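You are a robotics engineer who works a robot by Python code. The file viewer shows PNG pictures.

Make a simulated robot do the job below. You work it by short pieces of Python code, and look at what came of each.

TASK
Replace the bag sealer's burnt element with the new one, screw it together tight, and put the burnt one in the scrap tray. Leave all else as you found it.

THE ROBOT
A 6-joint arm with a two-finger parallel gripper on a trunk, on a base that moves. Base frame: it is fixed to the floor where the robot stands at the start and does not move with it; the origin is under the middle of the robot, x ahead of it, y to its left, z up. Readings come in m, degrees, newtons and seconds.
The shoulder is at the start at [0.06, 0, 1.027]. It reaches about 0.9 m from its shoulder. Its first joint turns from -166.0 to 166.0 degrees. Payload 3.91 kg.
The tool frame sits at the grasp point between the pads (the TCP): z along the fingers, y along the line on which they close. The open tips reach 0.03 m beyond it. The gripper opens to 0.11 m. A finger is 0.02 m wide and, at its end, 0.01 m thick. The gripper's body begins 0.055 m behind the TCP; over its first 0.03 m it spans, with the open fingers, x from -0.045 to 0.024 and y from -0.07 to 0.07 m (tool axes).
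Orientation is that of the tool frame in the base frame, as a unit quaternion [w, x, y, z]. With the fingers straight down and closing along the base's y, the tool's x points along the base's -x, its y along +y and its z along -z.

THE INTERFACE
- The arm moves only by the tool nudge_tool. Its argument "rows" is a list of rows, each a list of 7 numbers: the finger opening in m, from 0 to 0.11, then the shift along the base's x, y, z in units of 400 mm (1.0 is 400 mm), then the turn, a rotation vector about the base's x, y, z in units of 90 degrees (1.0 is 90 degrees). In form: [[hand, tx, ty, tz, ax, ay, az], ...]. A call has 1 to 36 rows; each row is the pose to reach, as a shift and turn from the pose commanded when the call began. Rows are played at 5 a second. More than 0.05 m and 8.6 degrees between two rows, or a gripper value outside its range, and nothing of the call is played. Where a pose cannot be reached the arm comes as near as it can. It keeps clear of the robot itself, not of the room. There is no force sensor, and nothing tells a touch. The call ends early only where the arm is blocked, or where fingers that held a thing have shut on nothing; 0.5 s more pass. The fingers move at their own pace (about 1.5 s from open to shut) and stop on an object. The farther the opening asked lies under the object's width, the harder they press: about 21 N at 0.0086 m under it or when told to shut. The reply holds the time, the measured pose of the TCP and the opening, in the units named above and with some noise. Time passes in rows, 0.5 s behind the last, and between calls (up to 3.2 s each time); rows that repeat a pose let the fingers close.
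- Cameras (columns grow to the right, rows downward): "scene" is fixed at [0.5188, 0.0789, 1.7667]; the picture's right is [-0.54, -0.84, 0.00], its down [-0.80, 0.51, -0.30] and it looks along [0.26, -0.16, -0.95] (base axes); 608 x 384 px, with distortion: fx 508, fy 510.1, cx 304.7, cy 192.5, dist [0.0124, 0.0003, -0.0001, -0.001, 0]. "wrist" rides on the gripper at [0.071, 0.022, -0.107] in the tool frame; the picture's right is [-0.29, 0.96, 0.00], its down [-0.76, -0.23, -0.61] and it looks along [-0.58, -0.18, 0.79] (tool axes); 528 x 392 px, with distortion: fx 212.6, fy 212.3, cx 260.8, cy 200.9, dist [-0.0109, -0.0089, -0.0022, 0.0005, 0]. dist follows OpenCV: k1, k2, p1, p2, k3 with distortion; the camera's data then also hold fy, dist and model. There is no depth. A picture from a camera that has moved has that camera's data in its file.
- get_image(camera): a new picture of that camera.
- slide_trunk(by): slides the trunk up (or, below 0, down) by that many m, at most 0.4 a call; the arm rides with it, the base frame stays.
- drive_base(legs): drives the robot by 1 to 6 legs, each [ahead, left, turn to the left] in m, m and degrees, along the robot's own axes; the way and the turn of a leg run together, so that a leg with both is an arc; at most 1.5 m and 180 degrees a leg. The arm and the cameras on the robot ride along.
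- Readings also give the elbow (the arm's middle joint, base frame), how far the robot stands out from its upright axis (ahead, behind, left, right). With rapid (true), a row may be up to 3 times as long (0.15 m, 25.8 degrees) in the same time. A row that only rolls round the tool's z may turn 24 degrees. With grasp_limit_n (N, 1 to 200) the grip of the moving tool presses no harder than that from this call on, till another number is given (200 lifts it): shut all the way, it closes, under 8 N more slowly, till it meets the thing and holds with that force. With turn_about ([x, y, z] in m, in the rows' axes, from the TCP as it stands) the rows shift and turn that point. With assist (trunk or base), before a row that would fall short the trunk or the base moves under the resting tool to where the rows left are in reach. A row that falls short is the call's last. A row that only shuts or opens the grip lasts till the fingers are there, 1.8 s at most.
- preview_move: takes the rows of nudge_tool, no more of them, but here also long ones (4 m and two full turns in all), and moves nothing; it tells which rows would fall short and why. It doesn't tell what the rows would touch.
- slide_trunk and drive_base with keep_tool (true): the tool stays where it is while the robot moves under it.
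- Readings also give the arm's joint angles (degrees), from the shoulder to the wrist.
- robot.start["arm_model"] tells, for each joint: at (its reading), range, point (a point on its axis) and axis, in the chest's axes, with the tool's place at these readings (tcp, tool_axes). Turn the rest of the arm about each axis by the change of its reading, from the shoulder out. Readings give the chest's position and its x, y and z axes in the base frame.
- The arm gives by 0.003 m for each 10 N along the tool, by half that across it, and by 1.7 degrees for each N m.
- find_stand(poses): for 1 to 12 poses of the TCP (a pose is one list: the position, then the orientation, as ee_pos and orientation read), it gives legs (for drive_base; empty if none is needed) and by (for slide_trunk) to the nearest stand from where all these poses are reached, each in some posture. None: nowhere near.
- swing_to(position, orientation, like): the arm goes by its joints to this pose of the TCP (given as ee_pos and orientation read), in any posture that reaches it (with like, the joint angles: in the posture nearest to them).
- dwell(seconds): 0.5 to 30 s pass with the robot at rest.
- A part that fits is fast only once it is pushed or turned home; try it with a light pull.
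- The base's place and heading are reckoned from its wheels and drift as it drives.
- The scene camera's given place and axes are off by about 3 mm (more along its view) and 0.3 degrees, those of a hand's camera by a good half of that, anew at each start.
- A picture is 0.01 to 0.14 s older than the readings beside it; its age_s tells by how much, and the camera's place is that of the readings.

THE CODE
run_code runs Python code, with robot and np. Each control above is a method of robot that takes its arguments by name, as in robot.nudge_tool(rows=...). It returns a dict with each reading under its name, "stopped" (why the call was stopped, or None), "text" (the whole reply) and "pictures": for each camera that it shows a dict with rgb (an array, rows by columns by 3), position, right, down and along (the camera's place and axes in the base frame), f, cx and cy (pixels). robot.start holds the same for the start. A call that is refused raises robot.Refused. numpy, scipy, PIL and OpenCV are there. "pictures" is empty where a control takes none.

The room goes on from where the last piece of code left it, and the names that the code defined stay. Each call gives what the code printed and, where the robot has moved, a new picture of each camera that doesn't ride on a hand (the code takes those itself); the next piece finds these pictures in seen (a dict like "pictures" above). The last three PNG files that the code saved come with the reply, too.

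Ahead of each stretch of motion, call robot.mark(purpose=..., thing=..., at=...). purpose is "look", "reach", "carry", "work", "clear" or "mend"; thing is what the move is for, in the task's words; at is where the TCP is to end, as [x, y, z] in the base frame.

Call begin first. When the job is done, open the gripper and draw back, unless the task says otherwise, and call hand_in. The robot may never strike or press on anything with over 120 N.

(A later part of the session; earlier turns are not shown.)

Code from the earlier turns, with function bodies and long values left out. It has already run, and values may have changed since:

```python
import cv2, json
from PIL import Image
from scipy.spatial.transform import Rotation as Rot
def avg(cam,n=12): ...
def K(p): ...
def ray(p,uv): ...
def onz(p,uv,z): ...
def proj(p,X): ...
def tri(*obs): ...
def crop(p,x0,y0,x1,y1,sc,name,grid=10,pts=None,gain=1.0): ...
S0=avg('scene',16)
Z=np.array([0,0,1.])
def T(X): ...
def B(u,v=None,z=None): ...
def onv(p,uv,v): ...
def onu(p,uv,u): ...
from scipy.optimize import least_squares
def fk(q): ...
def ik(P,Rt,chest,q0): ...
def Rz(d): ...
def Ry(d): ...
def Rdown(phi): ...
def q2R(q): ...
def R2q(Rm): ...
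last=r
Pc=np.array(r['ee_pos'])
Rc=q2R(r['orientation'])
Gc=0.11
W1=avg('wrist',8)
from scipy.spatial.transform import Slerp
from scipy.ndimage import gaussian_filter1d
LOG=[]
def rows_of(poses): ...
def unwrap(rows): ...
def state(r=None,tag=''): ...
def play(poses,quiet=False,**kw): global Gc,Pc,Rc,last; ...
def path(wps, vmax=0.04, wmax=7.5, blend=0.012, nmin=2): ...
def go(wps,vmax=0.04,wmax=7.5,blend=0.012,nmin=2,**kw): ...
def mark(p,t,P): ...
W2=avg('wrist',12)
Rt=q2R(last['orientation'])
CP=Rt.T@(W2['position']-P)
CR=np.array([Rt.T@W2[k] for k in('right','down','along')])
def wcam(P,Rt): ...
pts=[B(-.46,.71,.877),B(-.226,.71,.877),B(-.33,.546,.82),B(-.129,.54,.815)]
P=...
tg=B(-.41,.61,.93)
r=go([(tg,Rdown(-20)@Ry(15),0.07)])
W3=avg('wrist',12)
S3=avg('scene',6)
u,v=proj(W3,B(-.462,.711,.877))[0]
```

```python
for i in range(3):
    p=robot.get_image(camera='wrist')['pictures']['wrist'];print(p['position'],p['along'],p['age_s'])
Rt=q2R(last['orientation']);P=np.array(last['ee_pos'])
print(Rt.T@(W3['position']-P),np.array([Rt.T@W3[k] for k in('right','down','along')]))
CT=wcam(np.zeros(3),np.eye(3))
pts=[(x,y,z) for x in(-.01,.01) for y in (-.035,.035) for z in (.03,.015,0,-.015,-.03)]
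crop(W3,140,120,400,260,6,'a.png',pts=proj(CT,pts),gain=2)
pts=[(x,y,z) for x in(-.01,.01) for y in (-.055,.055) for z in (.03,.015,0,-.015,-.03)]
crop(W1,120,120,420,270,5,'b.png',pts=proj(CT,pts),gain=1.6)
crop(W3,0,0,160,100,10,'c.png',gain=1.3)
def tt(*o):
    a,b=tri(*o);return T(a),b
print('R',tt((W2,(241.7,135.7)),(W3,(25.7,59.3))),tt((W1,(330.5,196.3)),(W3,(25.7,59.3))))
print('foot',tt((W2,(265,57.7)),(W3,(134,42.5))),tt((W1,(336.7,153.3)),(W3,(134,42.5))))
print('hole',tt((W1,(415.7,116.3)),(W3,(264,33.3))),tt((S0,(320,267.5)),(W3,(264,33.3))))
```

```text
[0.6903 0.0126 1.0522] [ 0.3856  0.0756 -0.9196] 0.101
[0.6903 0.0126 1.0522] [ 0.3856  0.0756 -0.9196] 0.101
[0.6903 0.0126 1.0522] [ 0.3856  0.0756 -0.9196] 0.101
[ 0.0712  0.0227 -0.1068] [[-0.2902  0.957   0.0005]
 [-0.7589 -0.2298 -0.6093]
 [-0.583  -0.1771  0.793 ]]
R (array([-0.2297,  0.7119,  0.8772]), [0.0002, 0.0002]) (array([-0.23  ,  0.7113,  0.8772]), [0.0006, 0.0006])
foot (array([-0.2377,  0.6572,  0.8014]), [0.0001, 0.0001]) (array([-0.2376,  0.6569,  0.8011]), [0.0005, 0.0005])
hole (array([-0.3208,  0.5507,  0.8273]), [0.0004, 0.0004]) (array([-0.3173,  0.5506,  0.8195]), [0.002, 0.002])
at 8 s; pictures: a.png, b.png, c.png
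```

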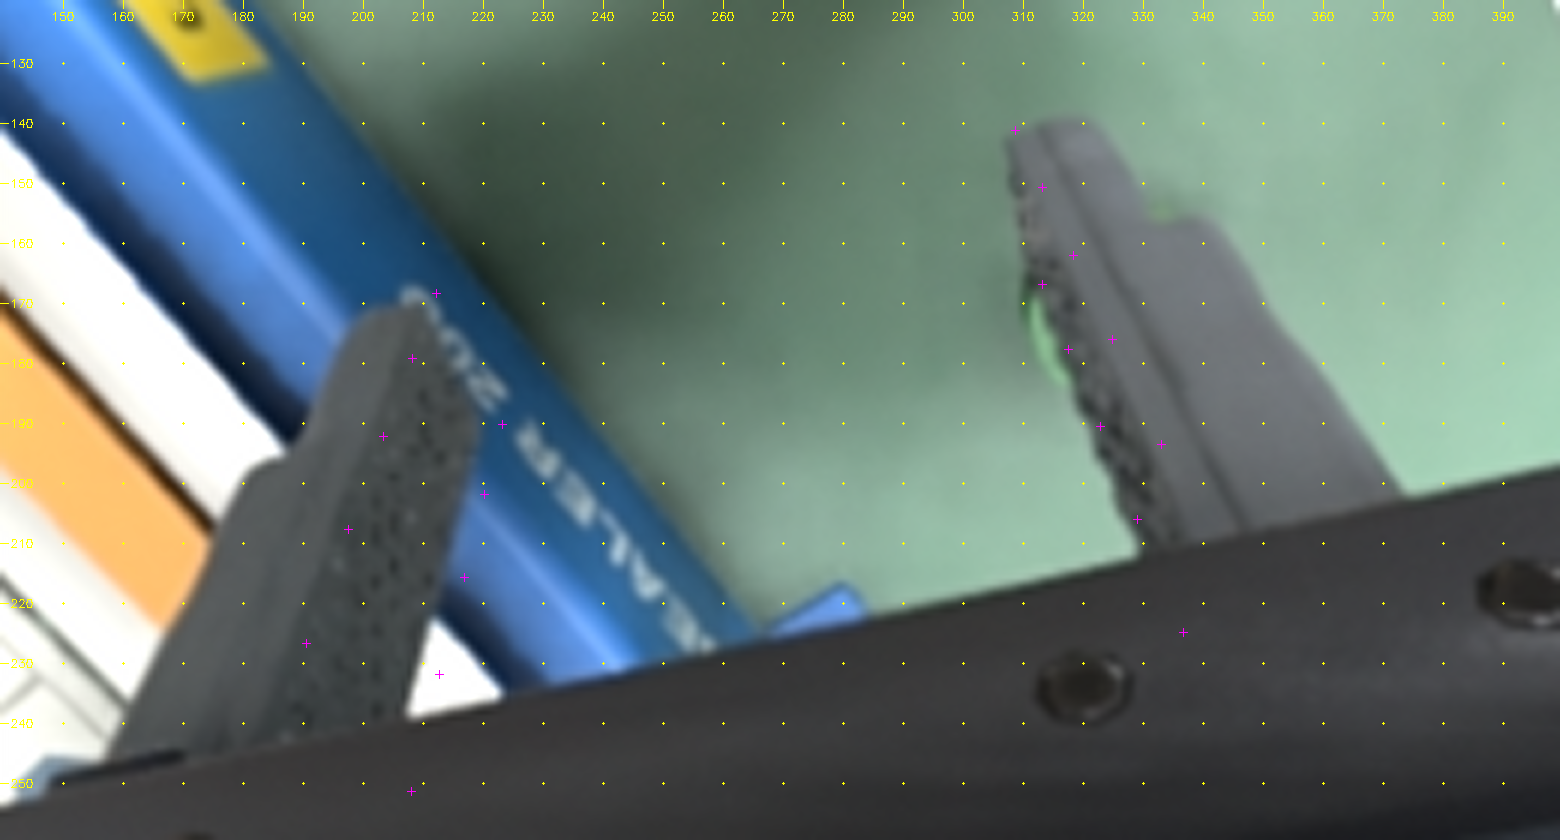

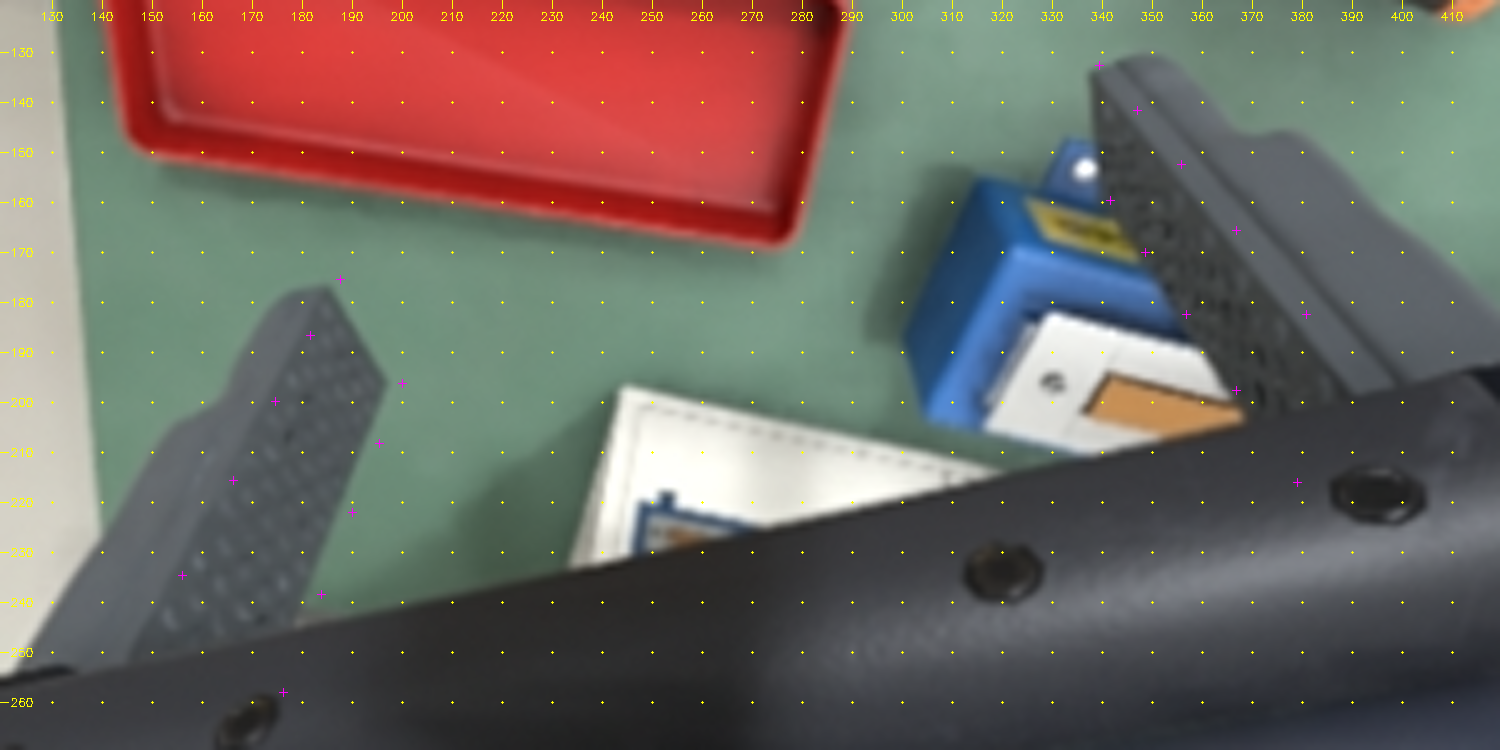

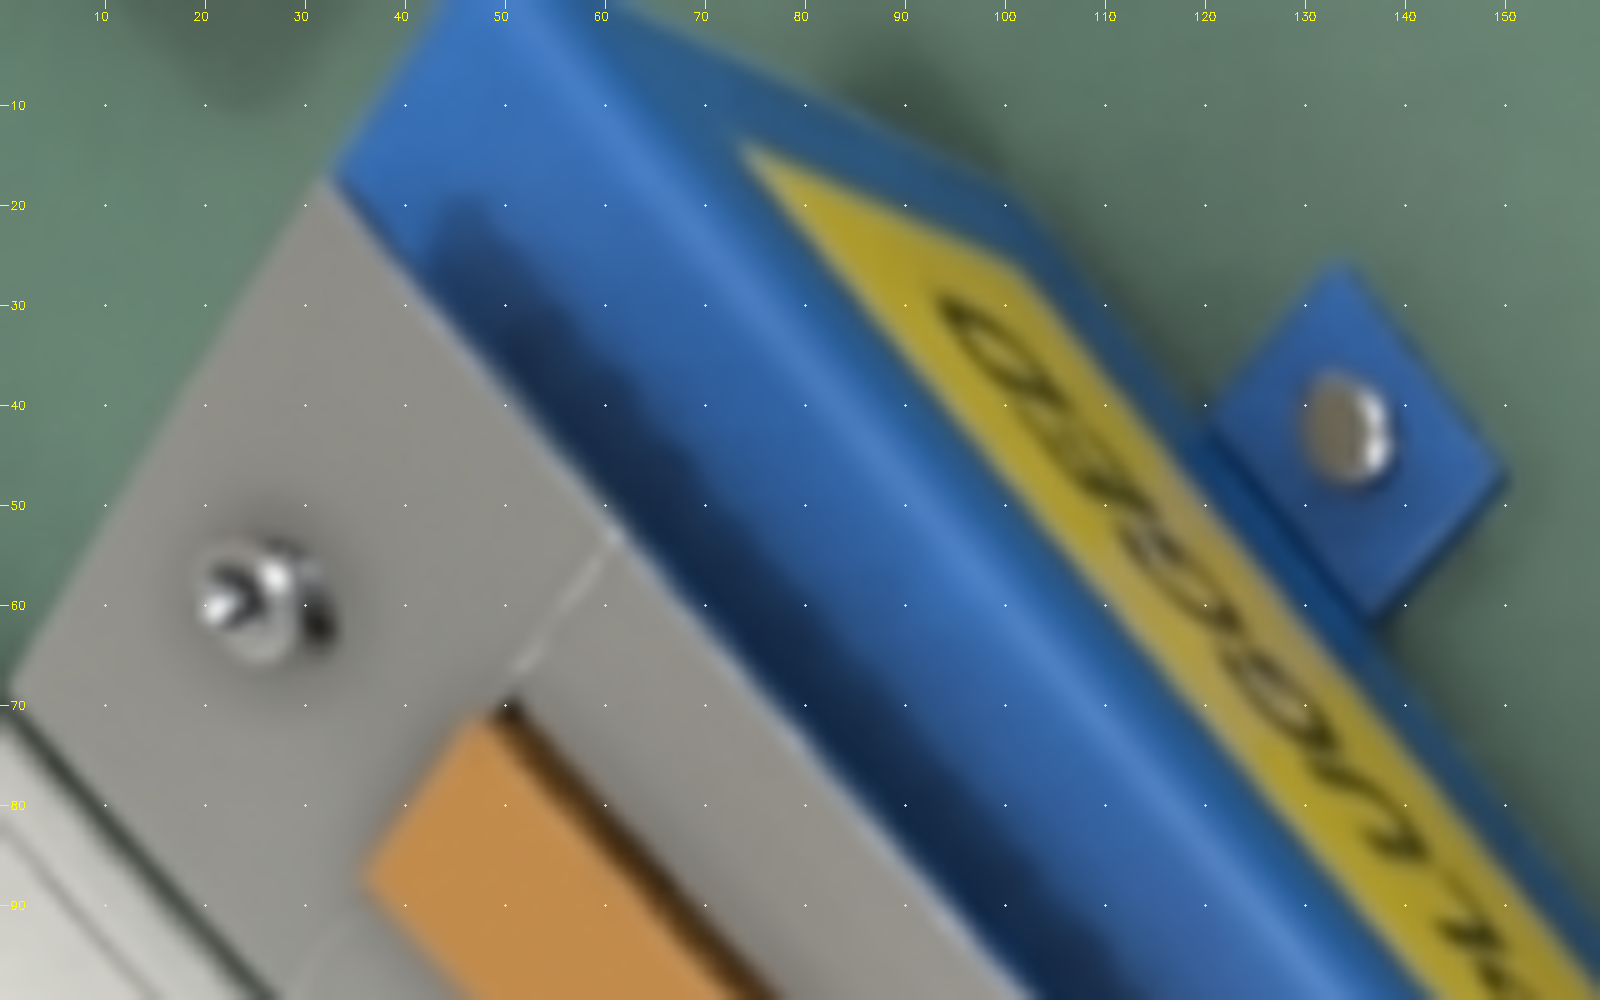

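```python
CP=np.array([0.0712,0.022,-0.1067]);CR=Rot.from_matrix(np.array([[-0.2900,0.9570,0.0],[-0.7598,-0.2303,-0.6080],[-0.5819,-0.1763,0.7940]])).as_matrix()
CT=wcam(np.zeros(3),np.eye(3))
def toolpose(p):
    Rw=np.array([p['right'],p['down'],p['along']]).T;Rt=Rot.from_matrix(Rw@CR).as_matrix()
    return p['position']-Rt@CP,Rt
SH={}
def shot(name,n=10,ns=5):
    w=avg('wrist',n);sc=avg('scene',ns) if ns else None
    SH[name]=dict(w=w,s=sc,Pc=Pc.copy(),Rc=Rc.copy(),r={k:v for k,v in last.items() if k!='pictures'})
    P,Rt=toolpose(w)
    print(name,'cam-tcp',T(P),'err',(T(P-Pc)*1000).round(2),'rot',T(Rot.from_matrix(Rt@Rc.T).as_rotvec(degrees=True)).round(2))
    return w,sc
for w,(P_,R_,_) in zip((W2,W3),LOG):
    P,Rt=toolpose(w);print((T(P-P_)*1000).round(2),T(Rot.from_matrix(Rt@R_.T).as_rotvec(degrees=True)).round(2))
Rg=Rdown(-2)@Ry(65)
r=go([(B(-.345,.551,.865),Rg,0.06)])
W4,S4=shot('4')
crop(W4,0,0,528,300,3,'a.png',grid=20)
crop(W4,180,0,320,200,6,'b.png',grid=10,gain=1.5)
```

```text
[ 2.81  0.86 -0.77] [ 0.06 -0.12  0.15]
[-0.79  0.71  0.47] [-0.17 -0.25 -0.07]
 t 10.3 tcp [-0.3449  0.5504  0.8661] err mm [ 0.1 -0.6  1.1] rot [ 0.24 -0.36  0.34] g 0.06 q [-11.2, 67.4, 0.0, 80.8, -39.5, 89.1, -21.3] chest 1.0871 
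4 cam-tcp [-0.346   0.5509  0.8668] err [-1.   -0.1   1.78] rot [ 0.26 -0.18  0.22]
at 10 s; pictures: scene, a.png, b.png
```

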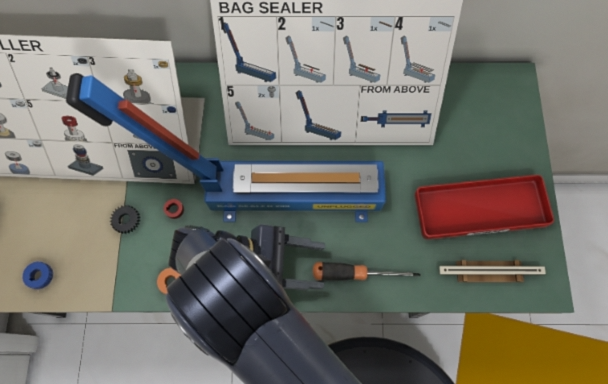

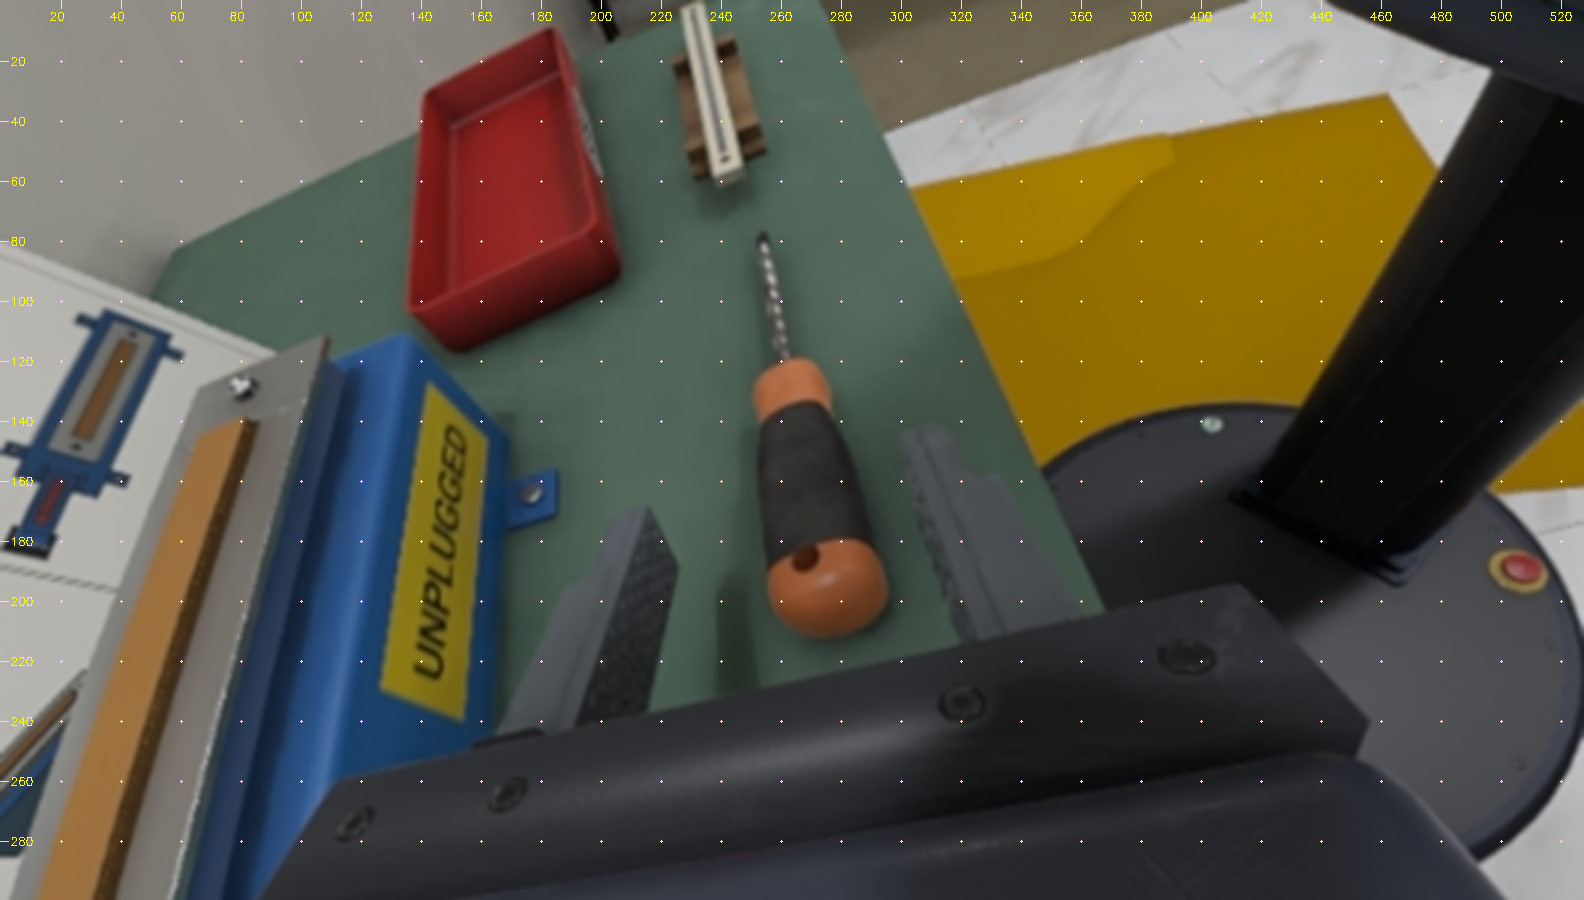

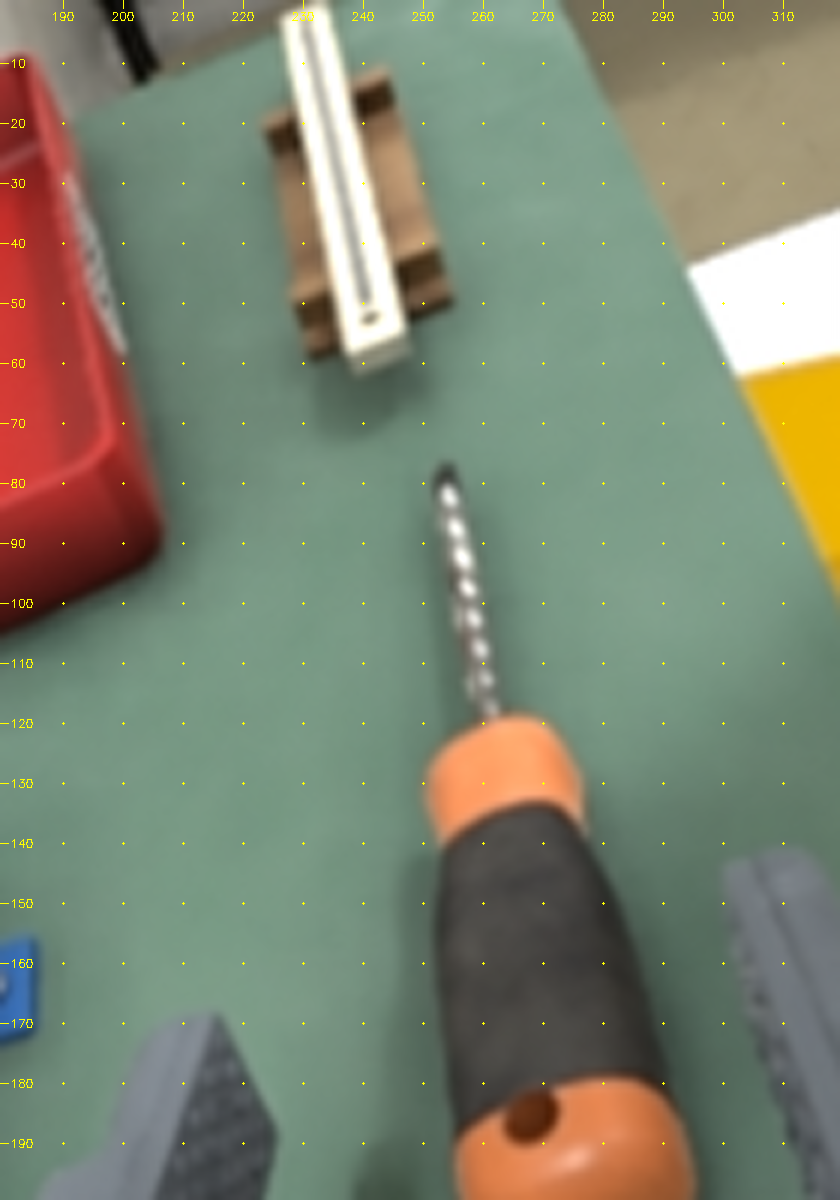

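```python
def montage(items,name,half=10,sc=14,cols=5,gain=1.3):
    tiles=[]
    for lab,p,uv in items:
        u,v=uv;n=2*half*sc
        gx,gy=np.meshgrid(u+(np.arange(n)-n/2)/sc,v+(np.arange(n)-n/2)/sc)
        t=cv2.remap(p['rgb'].astype(np.float32),gx.astype(np.float32),gy.astype(np.float32),cv2.INTER_CUBIC)
        lo,hi=np.percentile(t,0.2),np.percentile(t,99.8)
        t=np.ascontiguousarray(np.clip((t-lo)/(hi-lo+1e-6)*255,0,255).astype(np.uint8))
        cv2.drawMarker(t,(n//2,n//2),(255,0,255),cv2.MARKER_CROSS,10,1)
        for k in range(-half,half+1):
            l=8 if k%5==0 else 3
            cv2.line(t,(n//2+k*sc,n-1),(n//2+k*sc,n-1-l),(255,255,0),1);cv2.line(t,(0,n//2+k*sc),(l,n//2+k*sc),(255,255,0),1)
        cv2.putText(t,'%s %.1f,%.1f'%(lab,u,v),(10,14),0,0.45,(255,255,0),1);tiles.append(t)
    while len(tiles)%cols: tiles.append(np.zeros_like(tiles[0]))
    Image.fromarray(np.vstack([np.hstack(tiles[i:i+cols]) for i in range(0,len(tiles),cols)])).save(name)
IM={'W1':W1,'W2':W2,'W3':W3,'W4':W4,'S':S0}
OB={'tip':{'W1':(309.5,73.2),'W4':(253.7,76.5),'S':(420,274.2)},
'hole':{'W1':(415.7,116.3),'W3':(264,33.3),'W4':(268,185.3),'S':(320,267.5)},
'elL':{'W1':(282.3,70),'W4':(241.3,52.3),'S':(444.7,269.3)},
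'elR':{'W1':(162.7,30.5),'S':(539.2,269.7)},
'boltR':{'W1':(336.7,153.3),'W2':(265,57.7),'W3':(133.2,42.3),'W4':(176.7,164),'S':(361,216.5)},
'boltL':{'W1':(442,183.3),'W2':(477.3,121.3),'S':(228.8,216.2)},
'f1':{'W2':(255.7,43),'W3':(133.7,25.2),'W4':(185.3,155.3)},
'f2':{'W2':(278.7,49.7),'W3':(150,46.5),'W4':(185.3,171.7)},
'frFR':{'W1':(330,182),'W2':(229.3,97),'W3':(32,17),'W4':(108.3,111.3),'S':(377.7,191.8)},
'frBR':{'W1':(316.3,205.2),'W2':(220,159.3),'W4':(66,128.3),'S':(376.3,163.8)},
'frFL':{'W2':(500,167.5),'S':(232.7,191.5)},
'lab1':{'W1':(328.3,165),'W3':(73.3,13.7),'W4':(142.3,126.3)},
'lab2':{'W1':(324.5,159),'W3':(101,26.3),'W4':(162.7,145)},
'lab3':{'W3':(184.3,130.3),'W4':(154.3,240.3)},
'lab4':{'W3':(172.3,133.7),'W4':(126,229.3)},
}
it=[(k+' '+c,IM[c],uv) for k,o in OB.items() for c,uv in o.items()]
montage(it[:24],'a.png',cols=6,half=9);montage(it[24:],'b.png',cols=6,half=9)
```

```text
at 10 s; pictures: a.png, b.png
```

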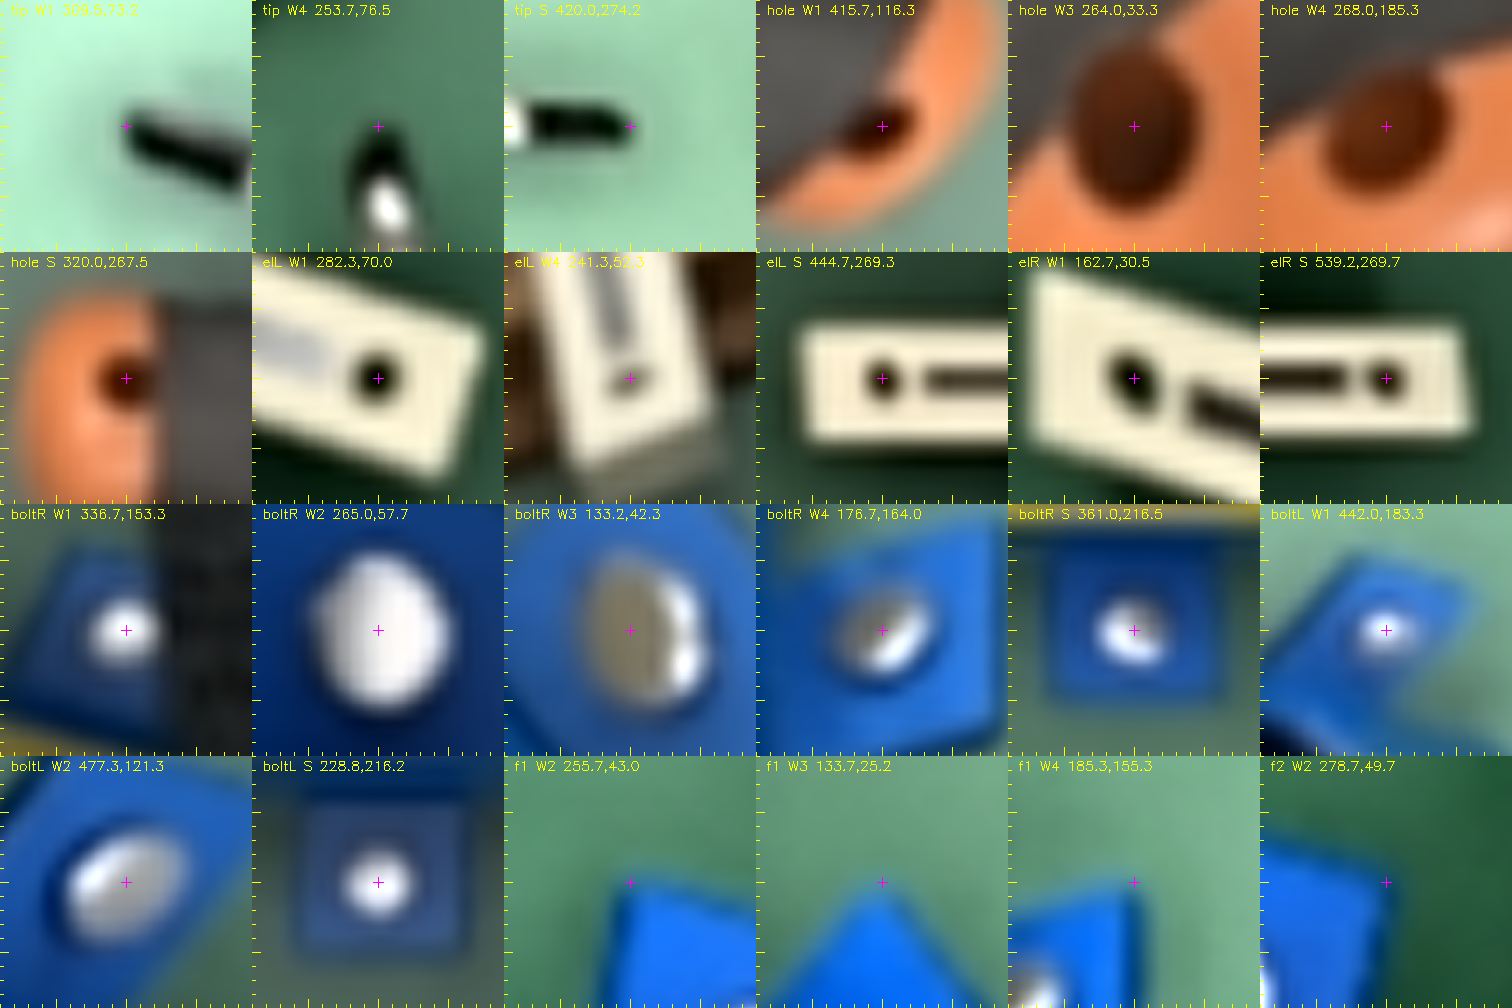

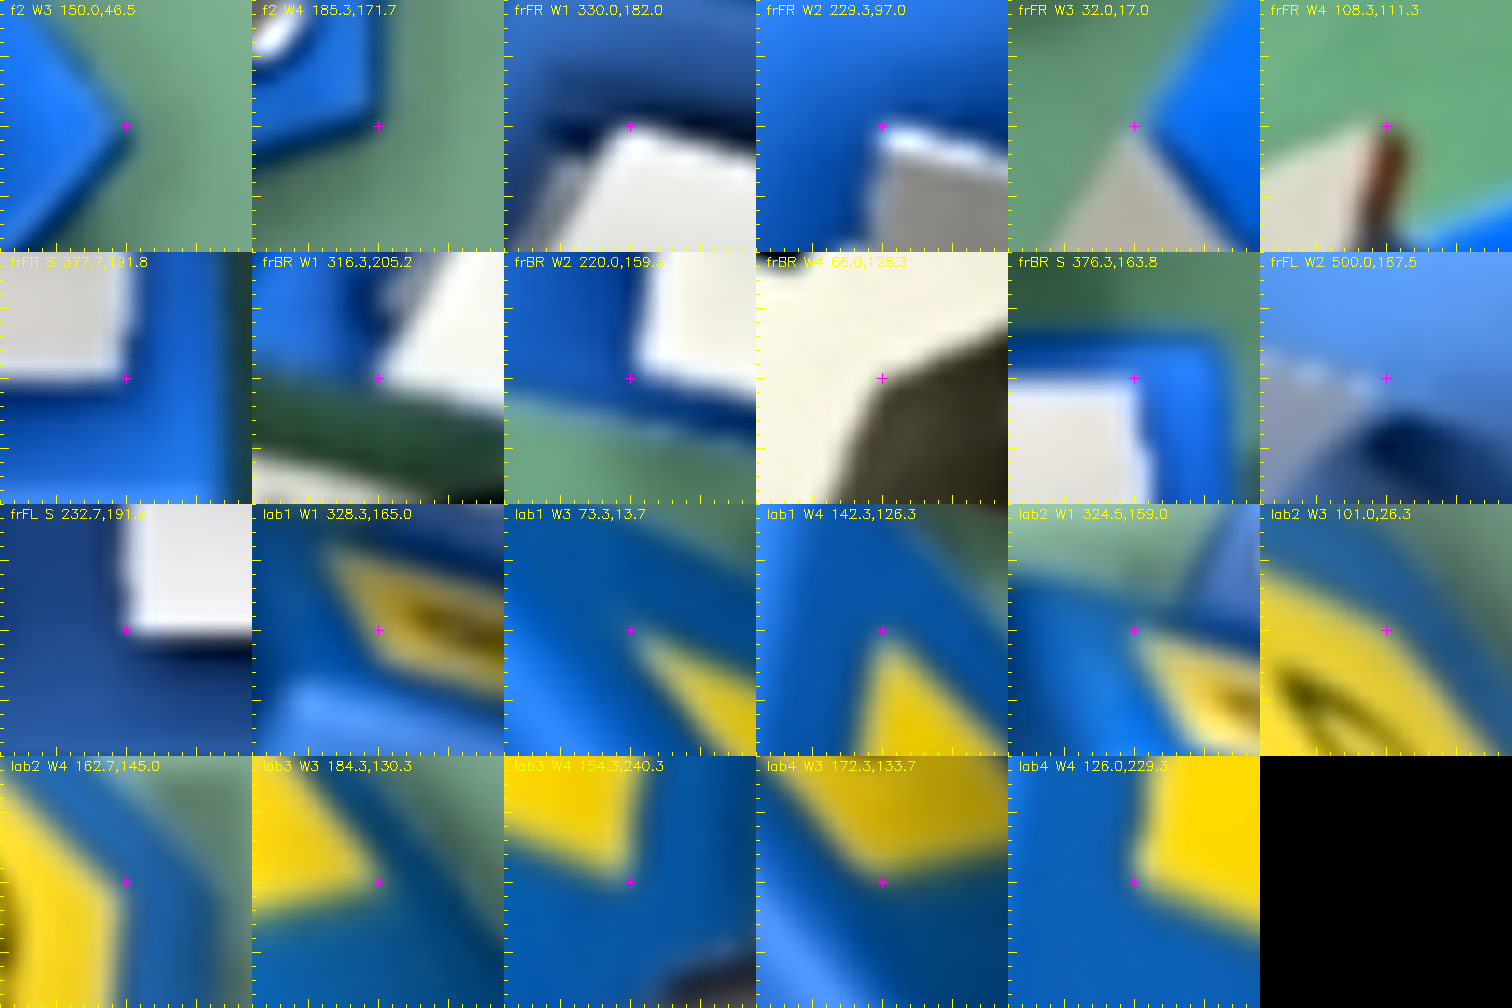

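```python
OB['lab1']['W1']=(328.1,167.1);OB['frFR'].update({'W1':(329.5,182),'W2':(229.1,97.3),'W4':(107.8,110.8),'S':(377.2,191.6)});OB['frBR']['W1']=(316,205.5);OB['frBR']['W2']=(220.2,159)
OB['frFL']['W2']=(499.7,168.3);OB['hole'].update({'W1':(415.4,116.6),'W3':(264,33.6),'W4':(268.1,185.5),'S':(320.1,267.8)})
OB['elR']['W1']=(162.7,30.9);OB['f2'].update({'W3':(149.6,46.3),'W4':(184.8,171)});OB['boltR'].update({'W2':(265.1,58),'W3':(133.6,42.4),'W4':(176.6,163.9)})
FING=[((.01,-.055,.03),(185.3,176.4)),((-.01,-.055,.03),(197.2,196.3)),((.01,.055,.03),(337.3,133.6)),((.01,-.03,.03),(215.7,168)),((-.01,-.03,.03),(226,189)),((.01,.03,.03),(300,143.2)),((.01,.035,.03),(306.8,141.6))]
def adj(p,x):
    # x: shift (camera axes, m), turn (camera axes, rad)
    Rw=np.array([p['right'],p['down'],p['along']]).T;q=dict(p)
    q['position']=p['position']+Rw@x[:3];R2=Rot.from_matrix(Rw).as_matrix()@Rot.from_rotvec(x[3:6]).as_matrix()
    q['right'],q['down'],q['along']=R2.T;return q
def BA(sp=0.0005,sr=0.08,show=True):
    global HE,SE,PT,VE
    ws=[c for c in IM if c[0]=='W'];ks=list(OB)
    X0=np.array([tri(*[(IM[c],uv) for c,uv in OB[k].items()])[0] for k in ks])
    def un(x):
        he,se=x[:6],x[6:12];ve=x[12:12+6*len(ws)].reshape(-1,6);X=x[12+6*len(ws):].reshape(-1,3);return he,se,ve,X
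    def f(x,det=False):
        he,se,ve,X=un(x);cams={c:adj(IM[c],he+ve[i]) for i,c in enumerate(ws)};cams['S']=adj(S0,se)
        res=[]
        for c in cams:
            ii=[i for i,k in enumerate(ks) if c in OB[k]]
            if not ii: continue
            e=proj(cams[c],X[ii])-np.array([OB[ks[i]][c] for i in ii]);res.append(e.ravel()/0.35)
            if det: print(c,'rms',np.sqrt((e**2).mean()).round(2),[(ks[i],e[j].round(1).tolist()) for j,i in enumerate(ii) if np.abs(e[j]).max()>.7])
        e=proj(adj(CT,he),[a for a,b in FING])-np.array([b for a,b in FING]);res.append(e.ravel()/0.7)
        if det: print('fing',e.round(1).tolist())
        res+= [he[:3]/.0015,he[3:]/np.radians(.17),se[:3]/.005,se[3:]/np.radians(.4),ve[:,:3].ravel()/sp,ve[:,3:].ravel()/np.radians(sr)]
        return np.concatenate(res)
    r=least_squares(f,np.r_[np.zeros(12+6*len(ws)),X0.ravel()],x_scale=1e-3,loss='soft_l1',f_scale=2)
    HE,SE,ve,X=un(r.x);PT=dict(zip(ks,X));VE=dict(zip(ws,ve))
    if show:
        f(r.x,True);fm=lambda a:np.r_[a[:3]*1000,np.degrees(a[3:])].round(2)
        print('HE',fm(HE),'SE',fm(SE));[print(c,fm(VE[c])) for c in ws]
        for k in ks: print(k,T(PT[k]))
BA()
```

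```text
W1 rms 0.19 []
W2 rms 0.15 []
W3 rms 0.24 []
W4 rms 0.24 []
S rms 0.1 []
fing [[-0.1, -0.6], [0.5, 0.4], [-0.3, -0.4], [0.6, -0.9], [0.9, 0.1], [-1.0, 0.7], [-0.4, 0.2]]
HE [-0.63 -0.17  0.66  0.06  0.2   0.04] SE [-1.86 -0.55 -0.98  0.05 -0.16 -0.08]
W1 [ 0.03  0.23 -0.13 -0.03  0.03  0.03]
W2 [ 0.34 -0.16 -0.18  0.06  0.02 -0.04]
W3 [-0.48 -0.47 -0.43  0.03 -0.04 -0.02]
W4 [ 0.    0.71  0.33 -0.05  0.02  0.04]
tip [-0.1304  0.5434  0.8044]
hole [-0.3204  0.5507  0.8296]
elL [-0.0863  0.5508  0.8167]
elR [0.0887 0.5501 0.8194]
boltR [-0.238   0.6565  0.803 ]
boltL [-0.4982  0.6563  0.8023]
f1 [-0.2262  0.6468  0.8002]
f2 [-0.2494  0.6469  0.7999]
frFR [-0.2152  0.6841  0.8756]
frBR [-0.2146  0.7382  0.8754]
frFL [-0.4818  0.6841  0.875 ]
lab1 [-0.2142  0.6693  0.8467]
lab2 [-0.2145  0.6686  0.8152]
lab3 [-0.3335  0.6701  0.8124]
lab4 [-0.3354  0.6677  0.8481]
at 10 s; pictures: none, as the robot has not moved
```

```python
def C(c):
    if isinstance(c,str): return adj(IM[c],SE if c=='S' else HE+VE[c])
    return adj(c,SE if c['f']>400 else HE)
def ortho(p,O,ex,ey,w,h,res=0.0002):
    xs=np.arange(w[0],w[1],res);ys=np.arange(h[1],h[0],-res);gx,gy=np.meshgrid(xs,ys)
    X=np.array(O)+gx[...,None]*ex+gy[...,None]*ey
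    c=(X-p['position'])@np.array([p['right'],p['down'],p['along']]).T
    x,y=c[...,0]/c[...,2],c[...,1]/c[...,2];k1,k2,p1,p2,k3=p['dist'];r2=x*x+y*y;d=1+k1*r2+k2*r2*r2
    u=p['f']*(x*d+2*p1*x*y+p2*(r2+2*x*x))+p['cx'];v=p['fy']*(y*d+p1*(r2+2*y*y)+2*p2*x*y)+p['cy']
    u[(c[...,2]<=0)|(r2>3)]=-10
    return cv2.remap(p['rgb'].astype(np.float32),u.astype(np.float32),v.astype(np.float32),cv2.INTER_CUBIC)
def deco(im,w,h,res,step=0.01,gain=1.3,lab=''):
    im=np.ascontiguousarray(np.clip(im*gain,0,255).astype(np.uint8))
    for x in np.arange(np.ceil(w[0]/step)*step,w[1],step):
        X=int(round((x-w[0])/res));cv2.putText(im,'%d'%round(x*1000),(X-12,12),0,0.36,(255,255,0),1)
        for y in np.arange(np.ceil(h[0]/step)*step,h[1],step):
            cv2.circle(im,(X,int(round((h[1]-y)/res))),1,(255,0,255),-1)
    for y in np.arange(np.ceil(h[0]/step)*step,h[1],step):
        cv2.putText(im,'%d'%round(y*1000),(0,int((h[1]-y)/res)+4),0,0.36,(255,255,0),1)
    if lab: cv2.putText(im,lab,(30,im.shape[0]-6),0,0.5,(0,255,255),1)
    return im
tip=PT['tip'];butt=B(-.335,.5495,.814);a=(tip-butt)/np.linalg.norm(tip-butt)
def sdview(cams,tip,a,name):
    out=[]
    for p in cams:
        n=np.cross(a,p['position']-tip);n/=np.linalg.norm(n);w=(-.215,.015);h=(-.024,.024)
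        out.append(deco(ortho(p,tip,a,n,w,h,.00016),w,h,.00016,gain=1.6))
    Image.fromarray(np.vstack(out)).save(name)
sdview([C(c) for c in('W1','W3','W4','S')],tip,a,'a.png')
```

```text
at 10 s; pictures: a.png
```

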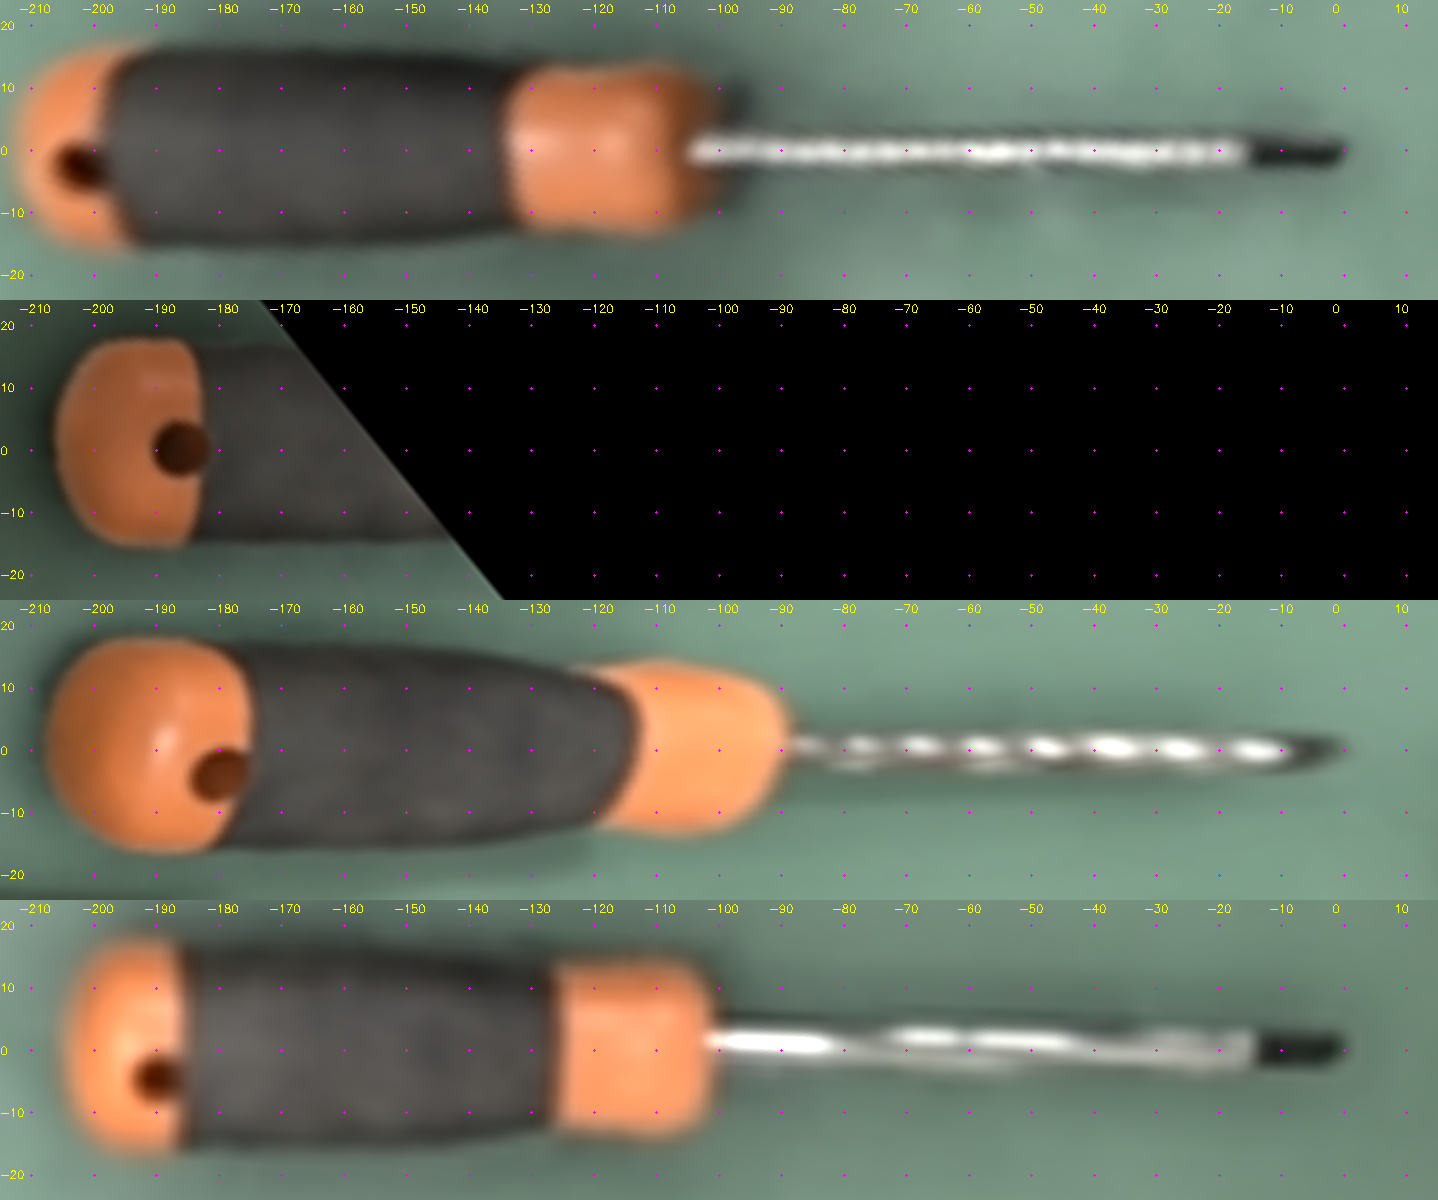

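```python
Rg=Rdown(-1.7)@Ry(66.8);Pg=B(-.3075,.548,.8207)
mark('reach','screwdriver',Pg)
r=go([(B(-.315,.5485,.835),Rg,0.05),(Pg,Rg,0.05)],vmax=[.025,.008])
W5,S5=shot('5')
crop(W5,0,0,528,300,3,'a.png',grid=20)
butt=B(-.335,.5488,.814);a=(tip-butt)/np.linalg.norm(tip-butt)
sdview([C(W5),C(S5)],tip,a,'b.png')
P,Rt=toolpose(W5);print('tip in tool',Rt.T@(tip-P),'axis',Rt.T@a)
```

```text
t 11.9 tcp [-0.3079  0.5486  0.8219] err mm [-0.4  0.6  1.2] rot [-0.17 -0.02 -0.03] g 0.05 q [-8.1, 73.1, 0.0, 82.5, -42.9, 84.1, -18.0] chest 1.0871 
5 cam-tcp [-0.3081  0.5483  0.8213] err [-0.58  0.32  0.62] rot [-0.16  0.04 -0.1 ]
tip in tool [ 0.0546 -0.0007  0.17  ] axis [ 0.3512 -0.005   0.9363]
at 12 s; pictures: scene, a.png, b.png
```

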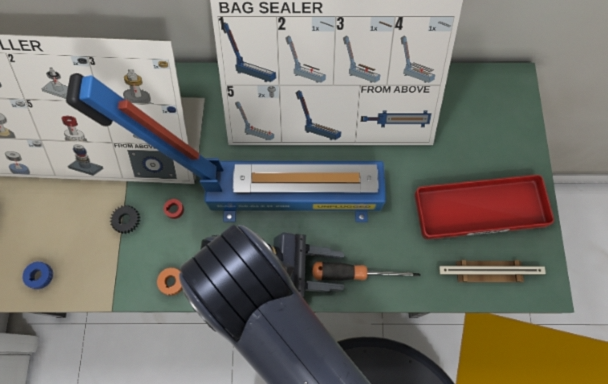

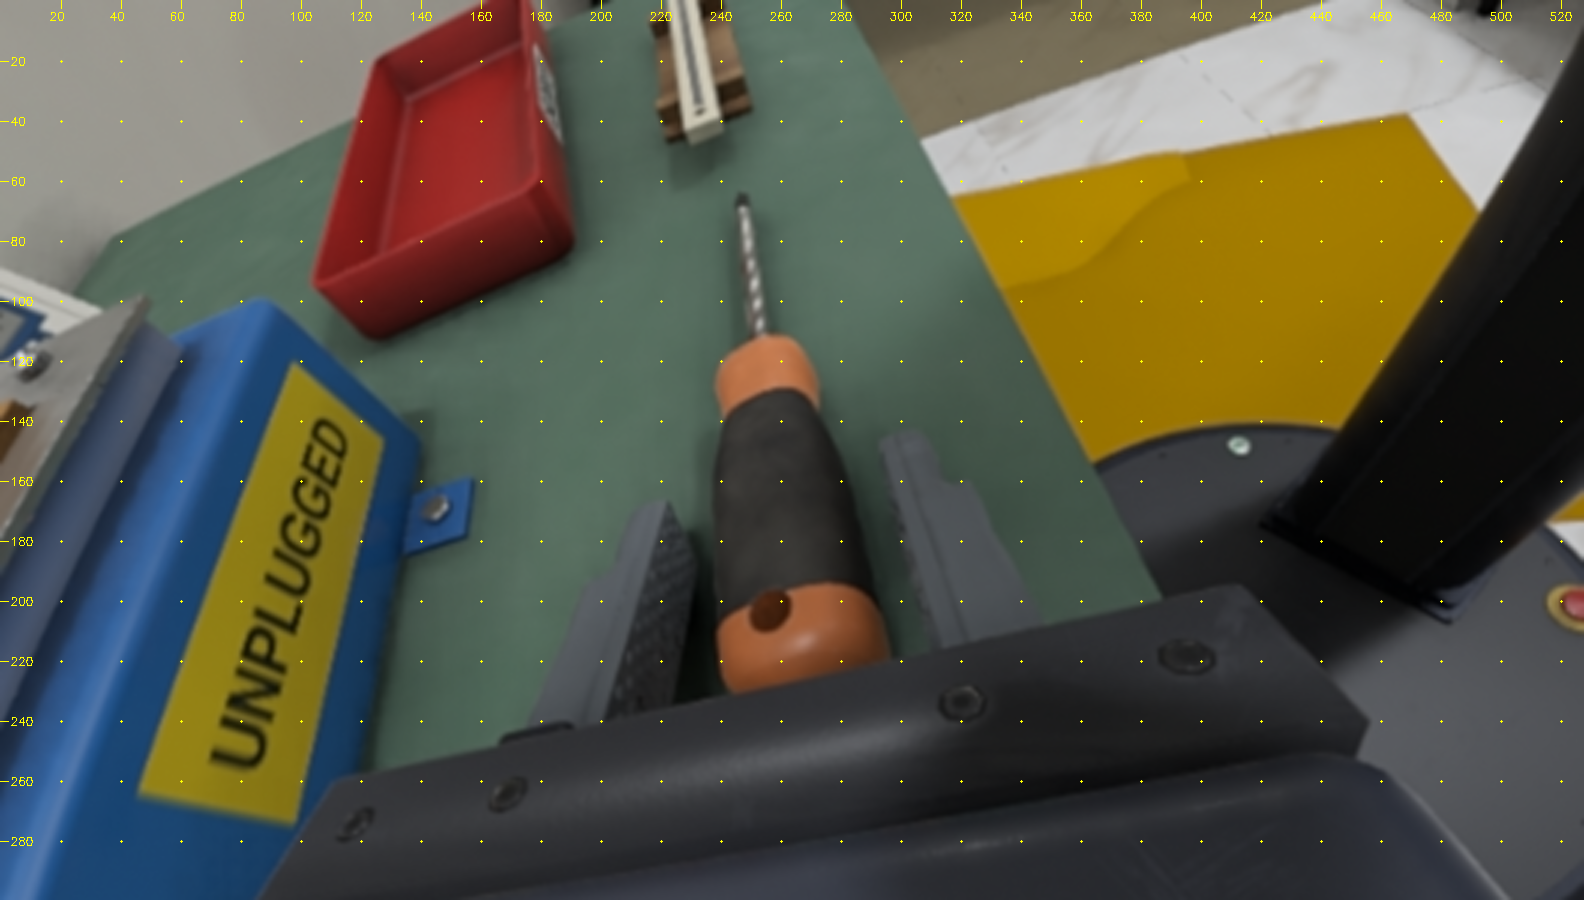

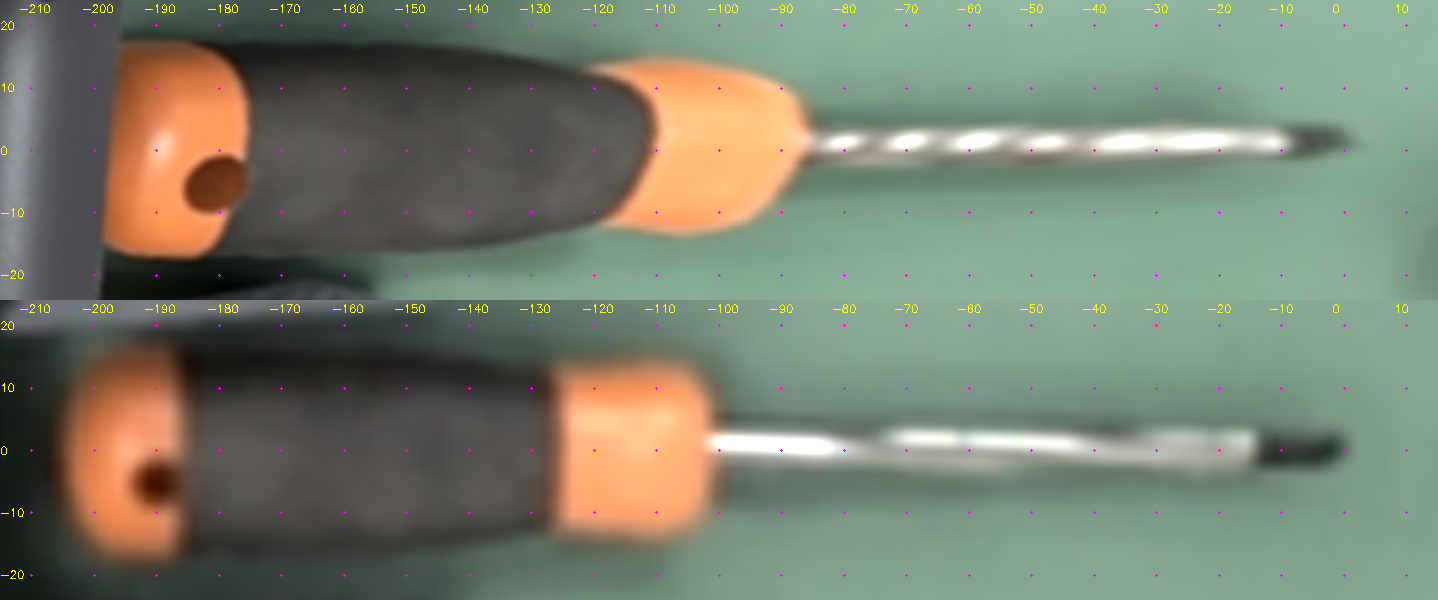

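```python
def grip(g,n=1,**kw): return play([(Pc,Rc,g)]*n,**kw)
grip(0.0)
W6,S6=shot('6')
sdview([C(W5),C(W6),C(S6)],tip,a,'b.png')
```

```text
t 12.6 tcp [-0.3075  0.5487  0.8215] err mm [0.  0.7 0.8] rot [-0.3  -0.05 -0.11] g 0.033 q [-8.0, 73.1, 0.0, 82.4, -42.9, 84.1, -18.1] chest 1.0871 
6 cam-tcp [-0.3077  0.5485  0.821 ] err [-0.2   0.47  0.26] rot [-0.23 -0.01 -0.11]
at 13 s; pictures: scene, b.png
```

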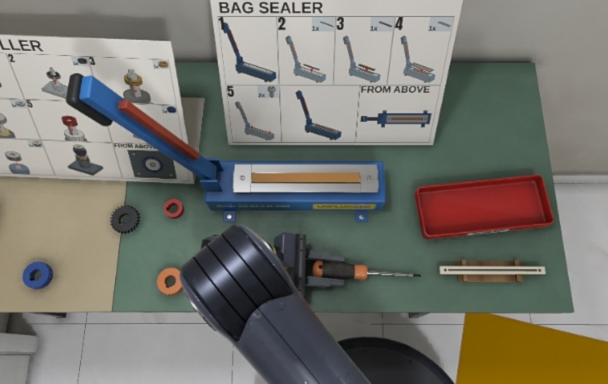

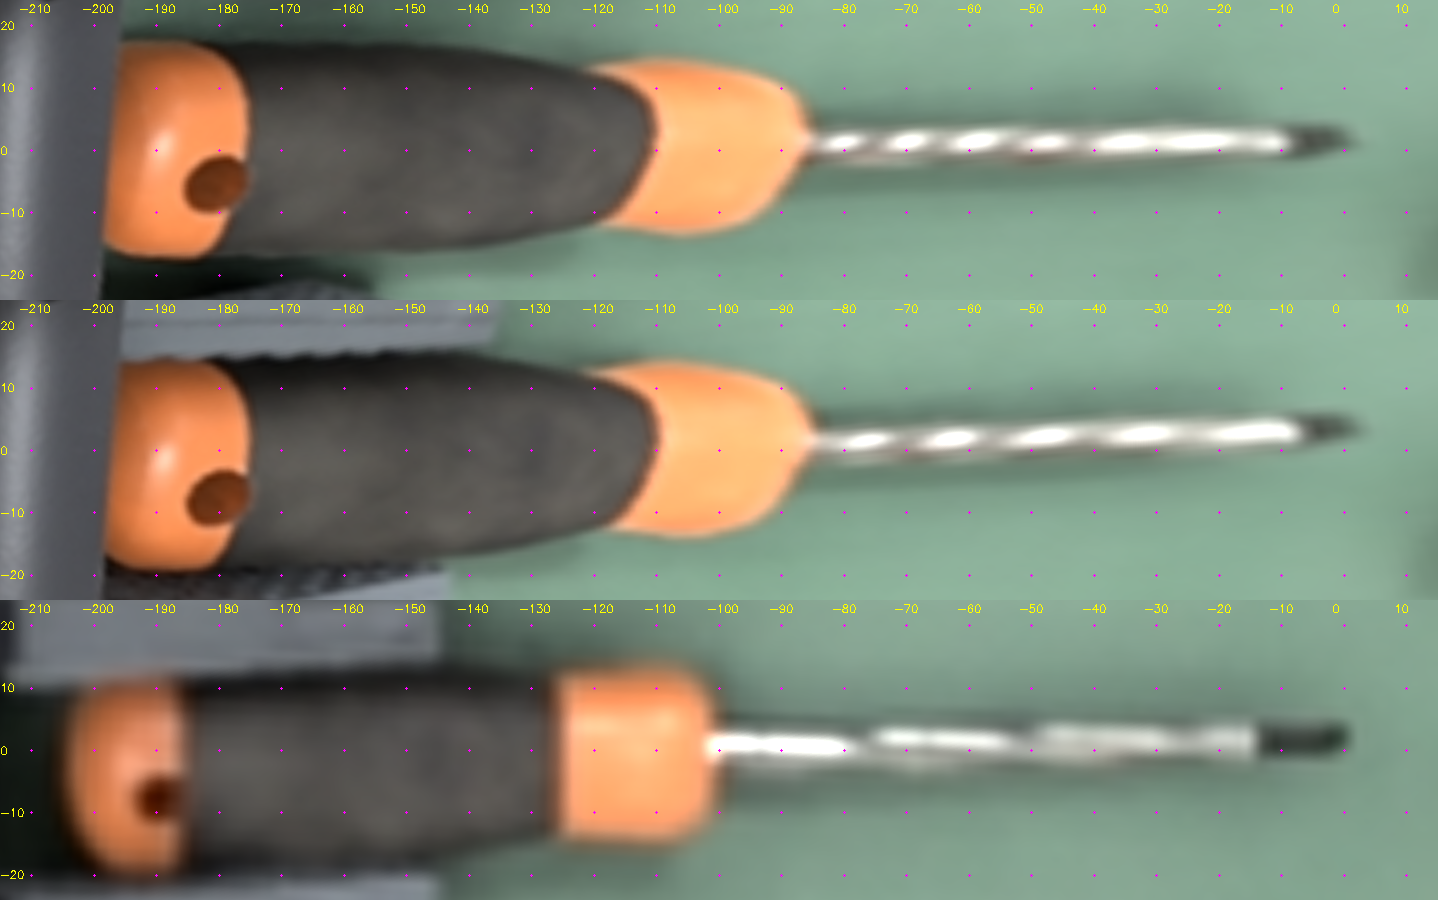

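```python
TIP=np.array([0.0555,0.002,0.170]);AX=np.array([0.353,0.018,0.935]);AX/=np.linalg.norm(AX)
def Ral(): 
    c=np.cross(AX,Z);return Rot.from_rotvec(c/np.linalg.norm(c)*np.arccos(AX@Z)).as_matrix()
def Rsd(phi,lean=0): return Rdown(phi)@Ry(lean)@Ral()
def sd(tipP,phi,lean=0,g=0.0):
    Rt=Rsd(phi,lean);return (np.array(tipP)-Rt@TIP,Rt,g)
def tc(*o):
    a,b=tri(*[(C(c),uv) for c,uv in o]);return T(a),b
SR=B(-.2297,.7112,.8785)
wp=[(Pg+Z*.03,Rg,0.0),sd(B(-.16,.57,.88),-8,45),sd(B(-.205,.65,.92),-22,15),sd(SR+Z*.025,-35)]
mark('carry','screwdriver to the right screw',wp[-1][0])
go(wp,vmax=.035,wmax=7)
W7,S7=shot('7',12,10)
crop(W7,0,0,528,300,3,'a.png',grid=20)
P,Rt=toolpose(W7)
sdview([C(W7),C(S7)],P+Rt@TIP,Rt@AX,'b.png')
crop(S7,320,100,440,220,8,'c.png',pts=proj(C(S7),[P+Rt@TIP,SR]))
```

```text
t 16.4 tcp [-0.2239  0.7068  1.0828] err mm [-0.1  1.2  0.6] rot [ 0.04 -0.18  0.08] g 0.033 q [36.9, 28.2, 0.0, 82.3, 19.8, 59.2, -68.1] chest 1.0867 
7 cam-tcp [-0.2231  0.705   1.0827] err [ 0.71 -0.49  0.54] rot [ 0.06 -0.27  0.  ]
at 16 s; pictures: scene, a.png, b.png, c.png
```

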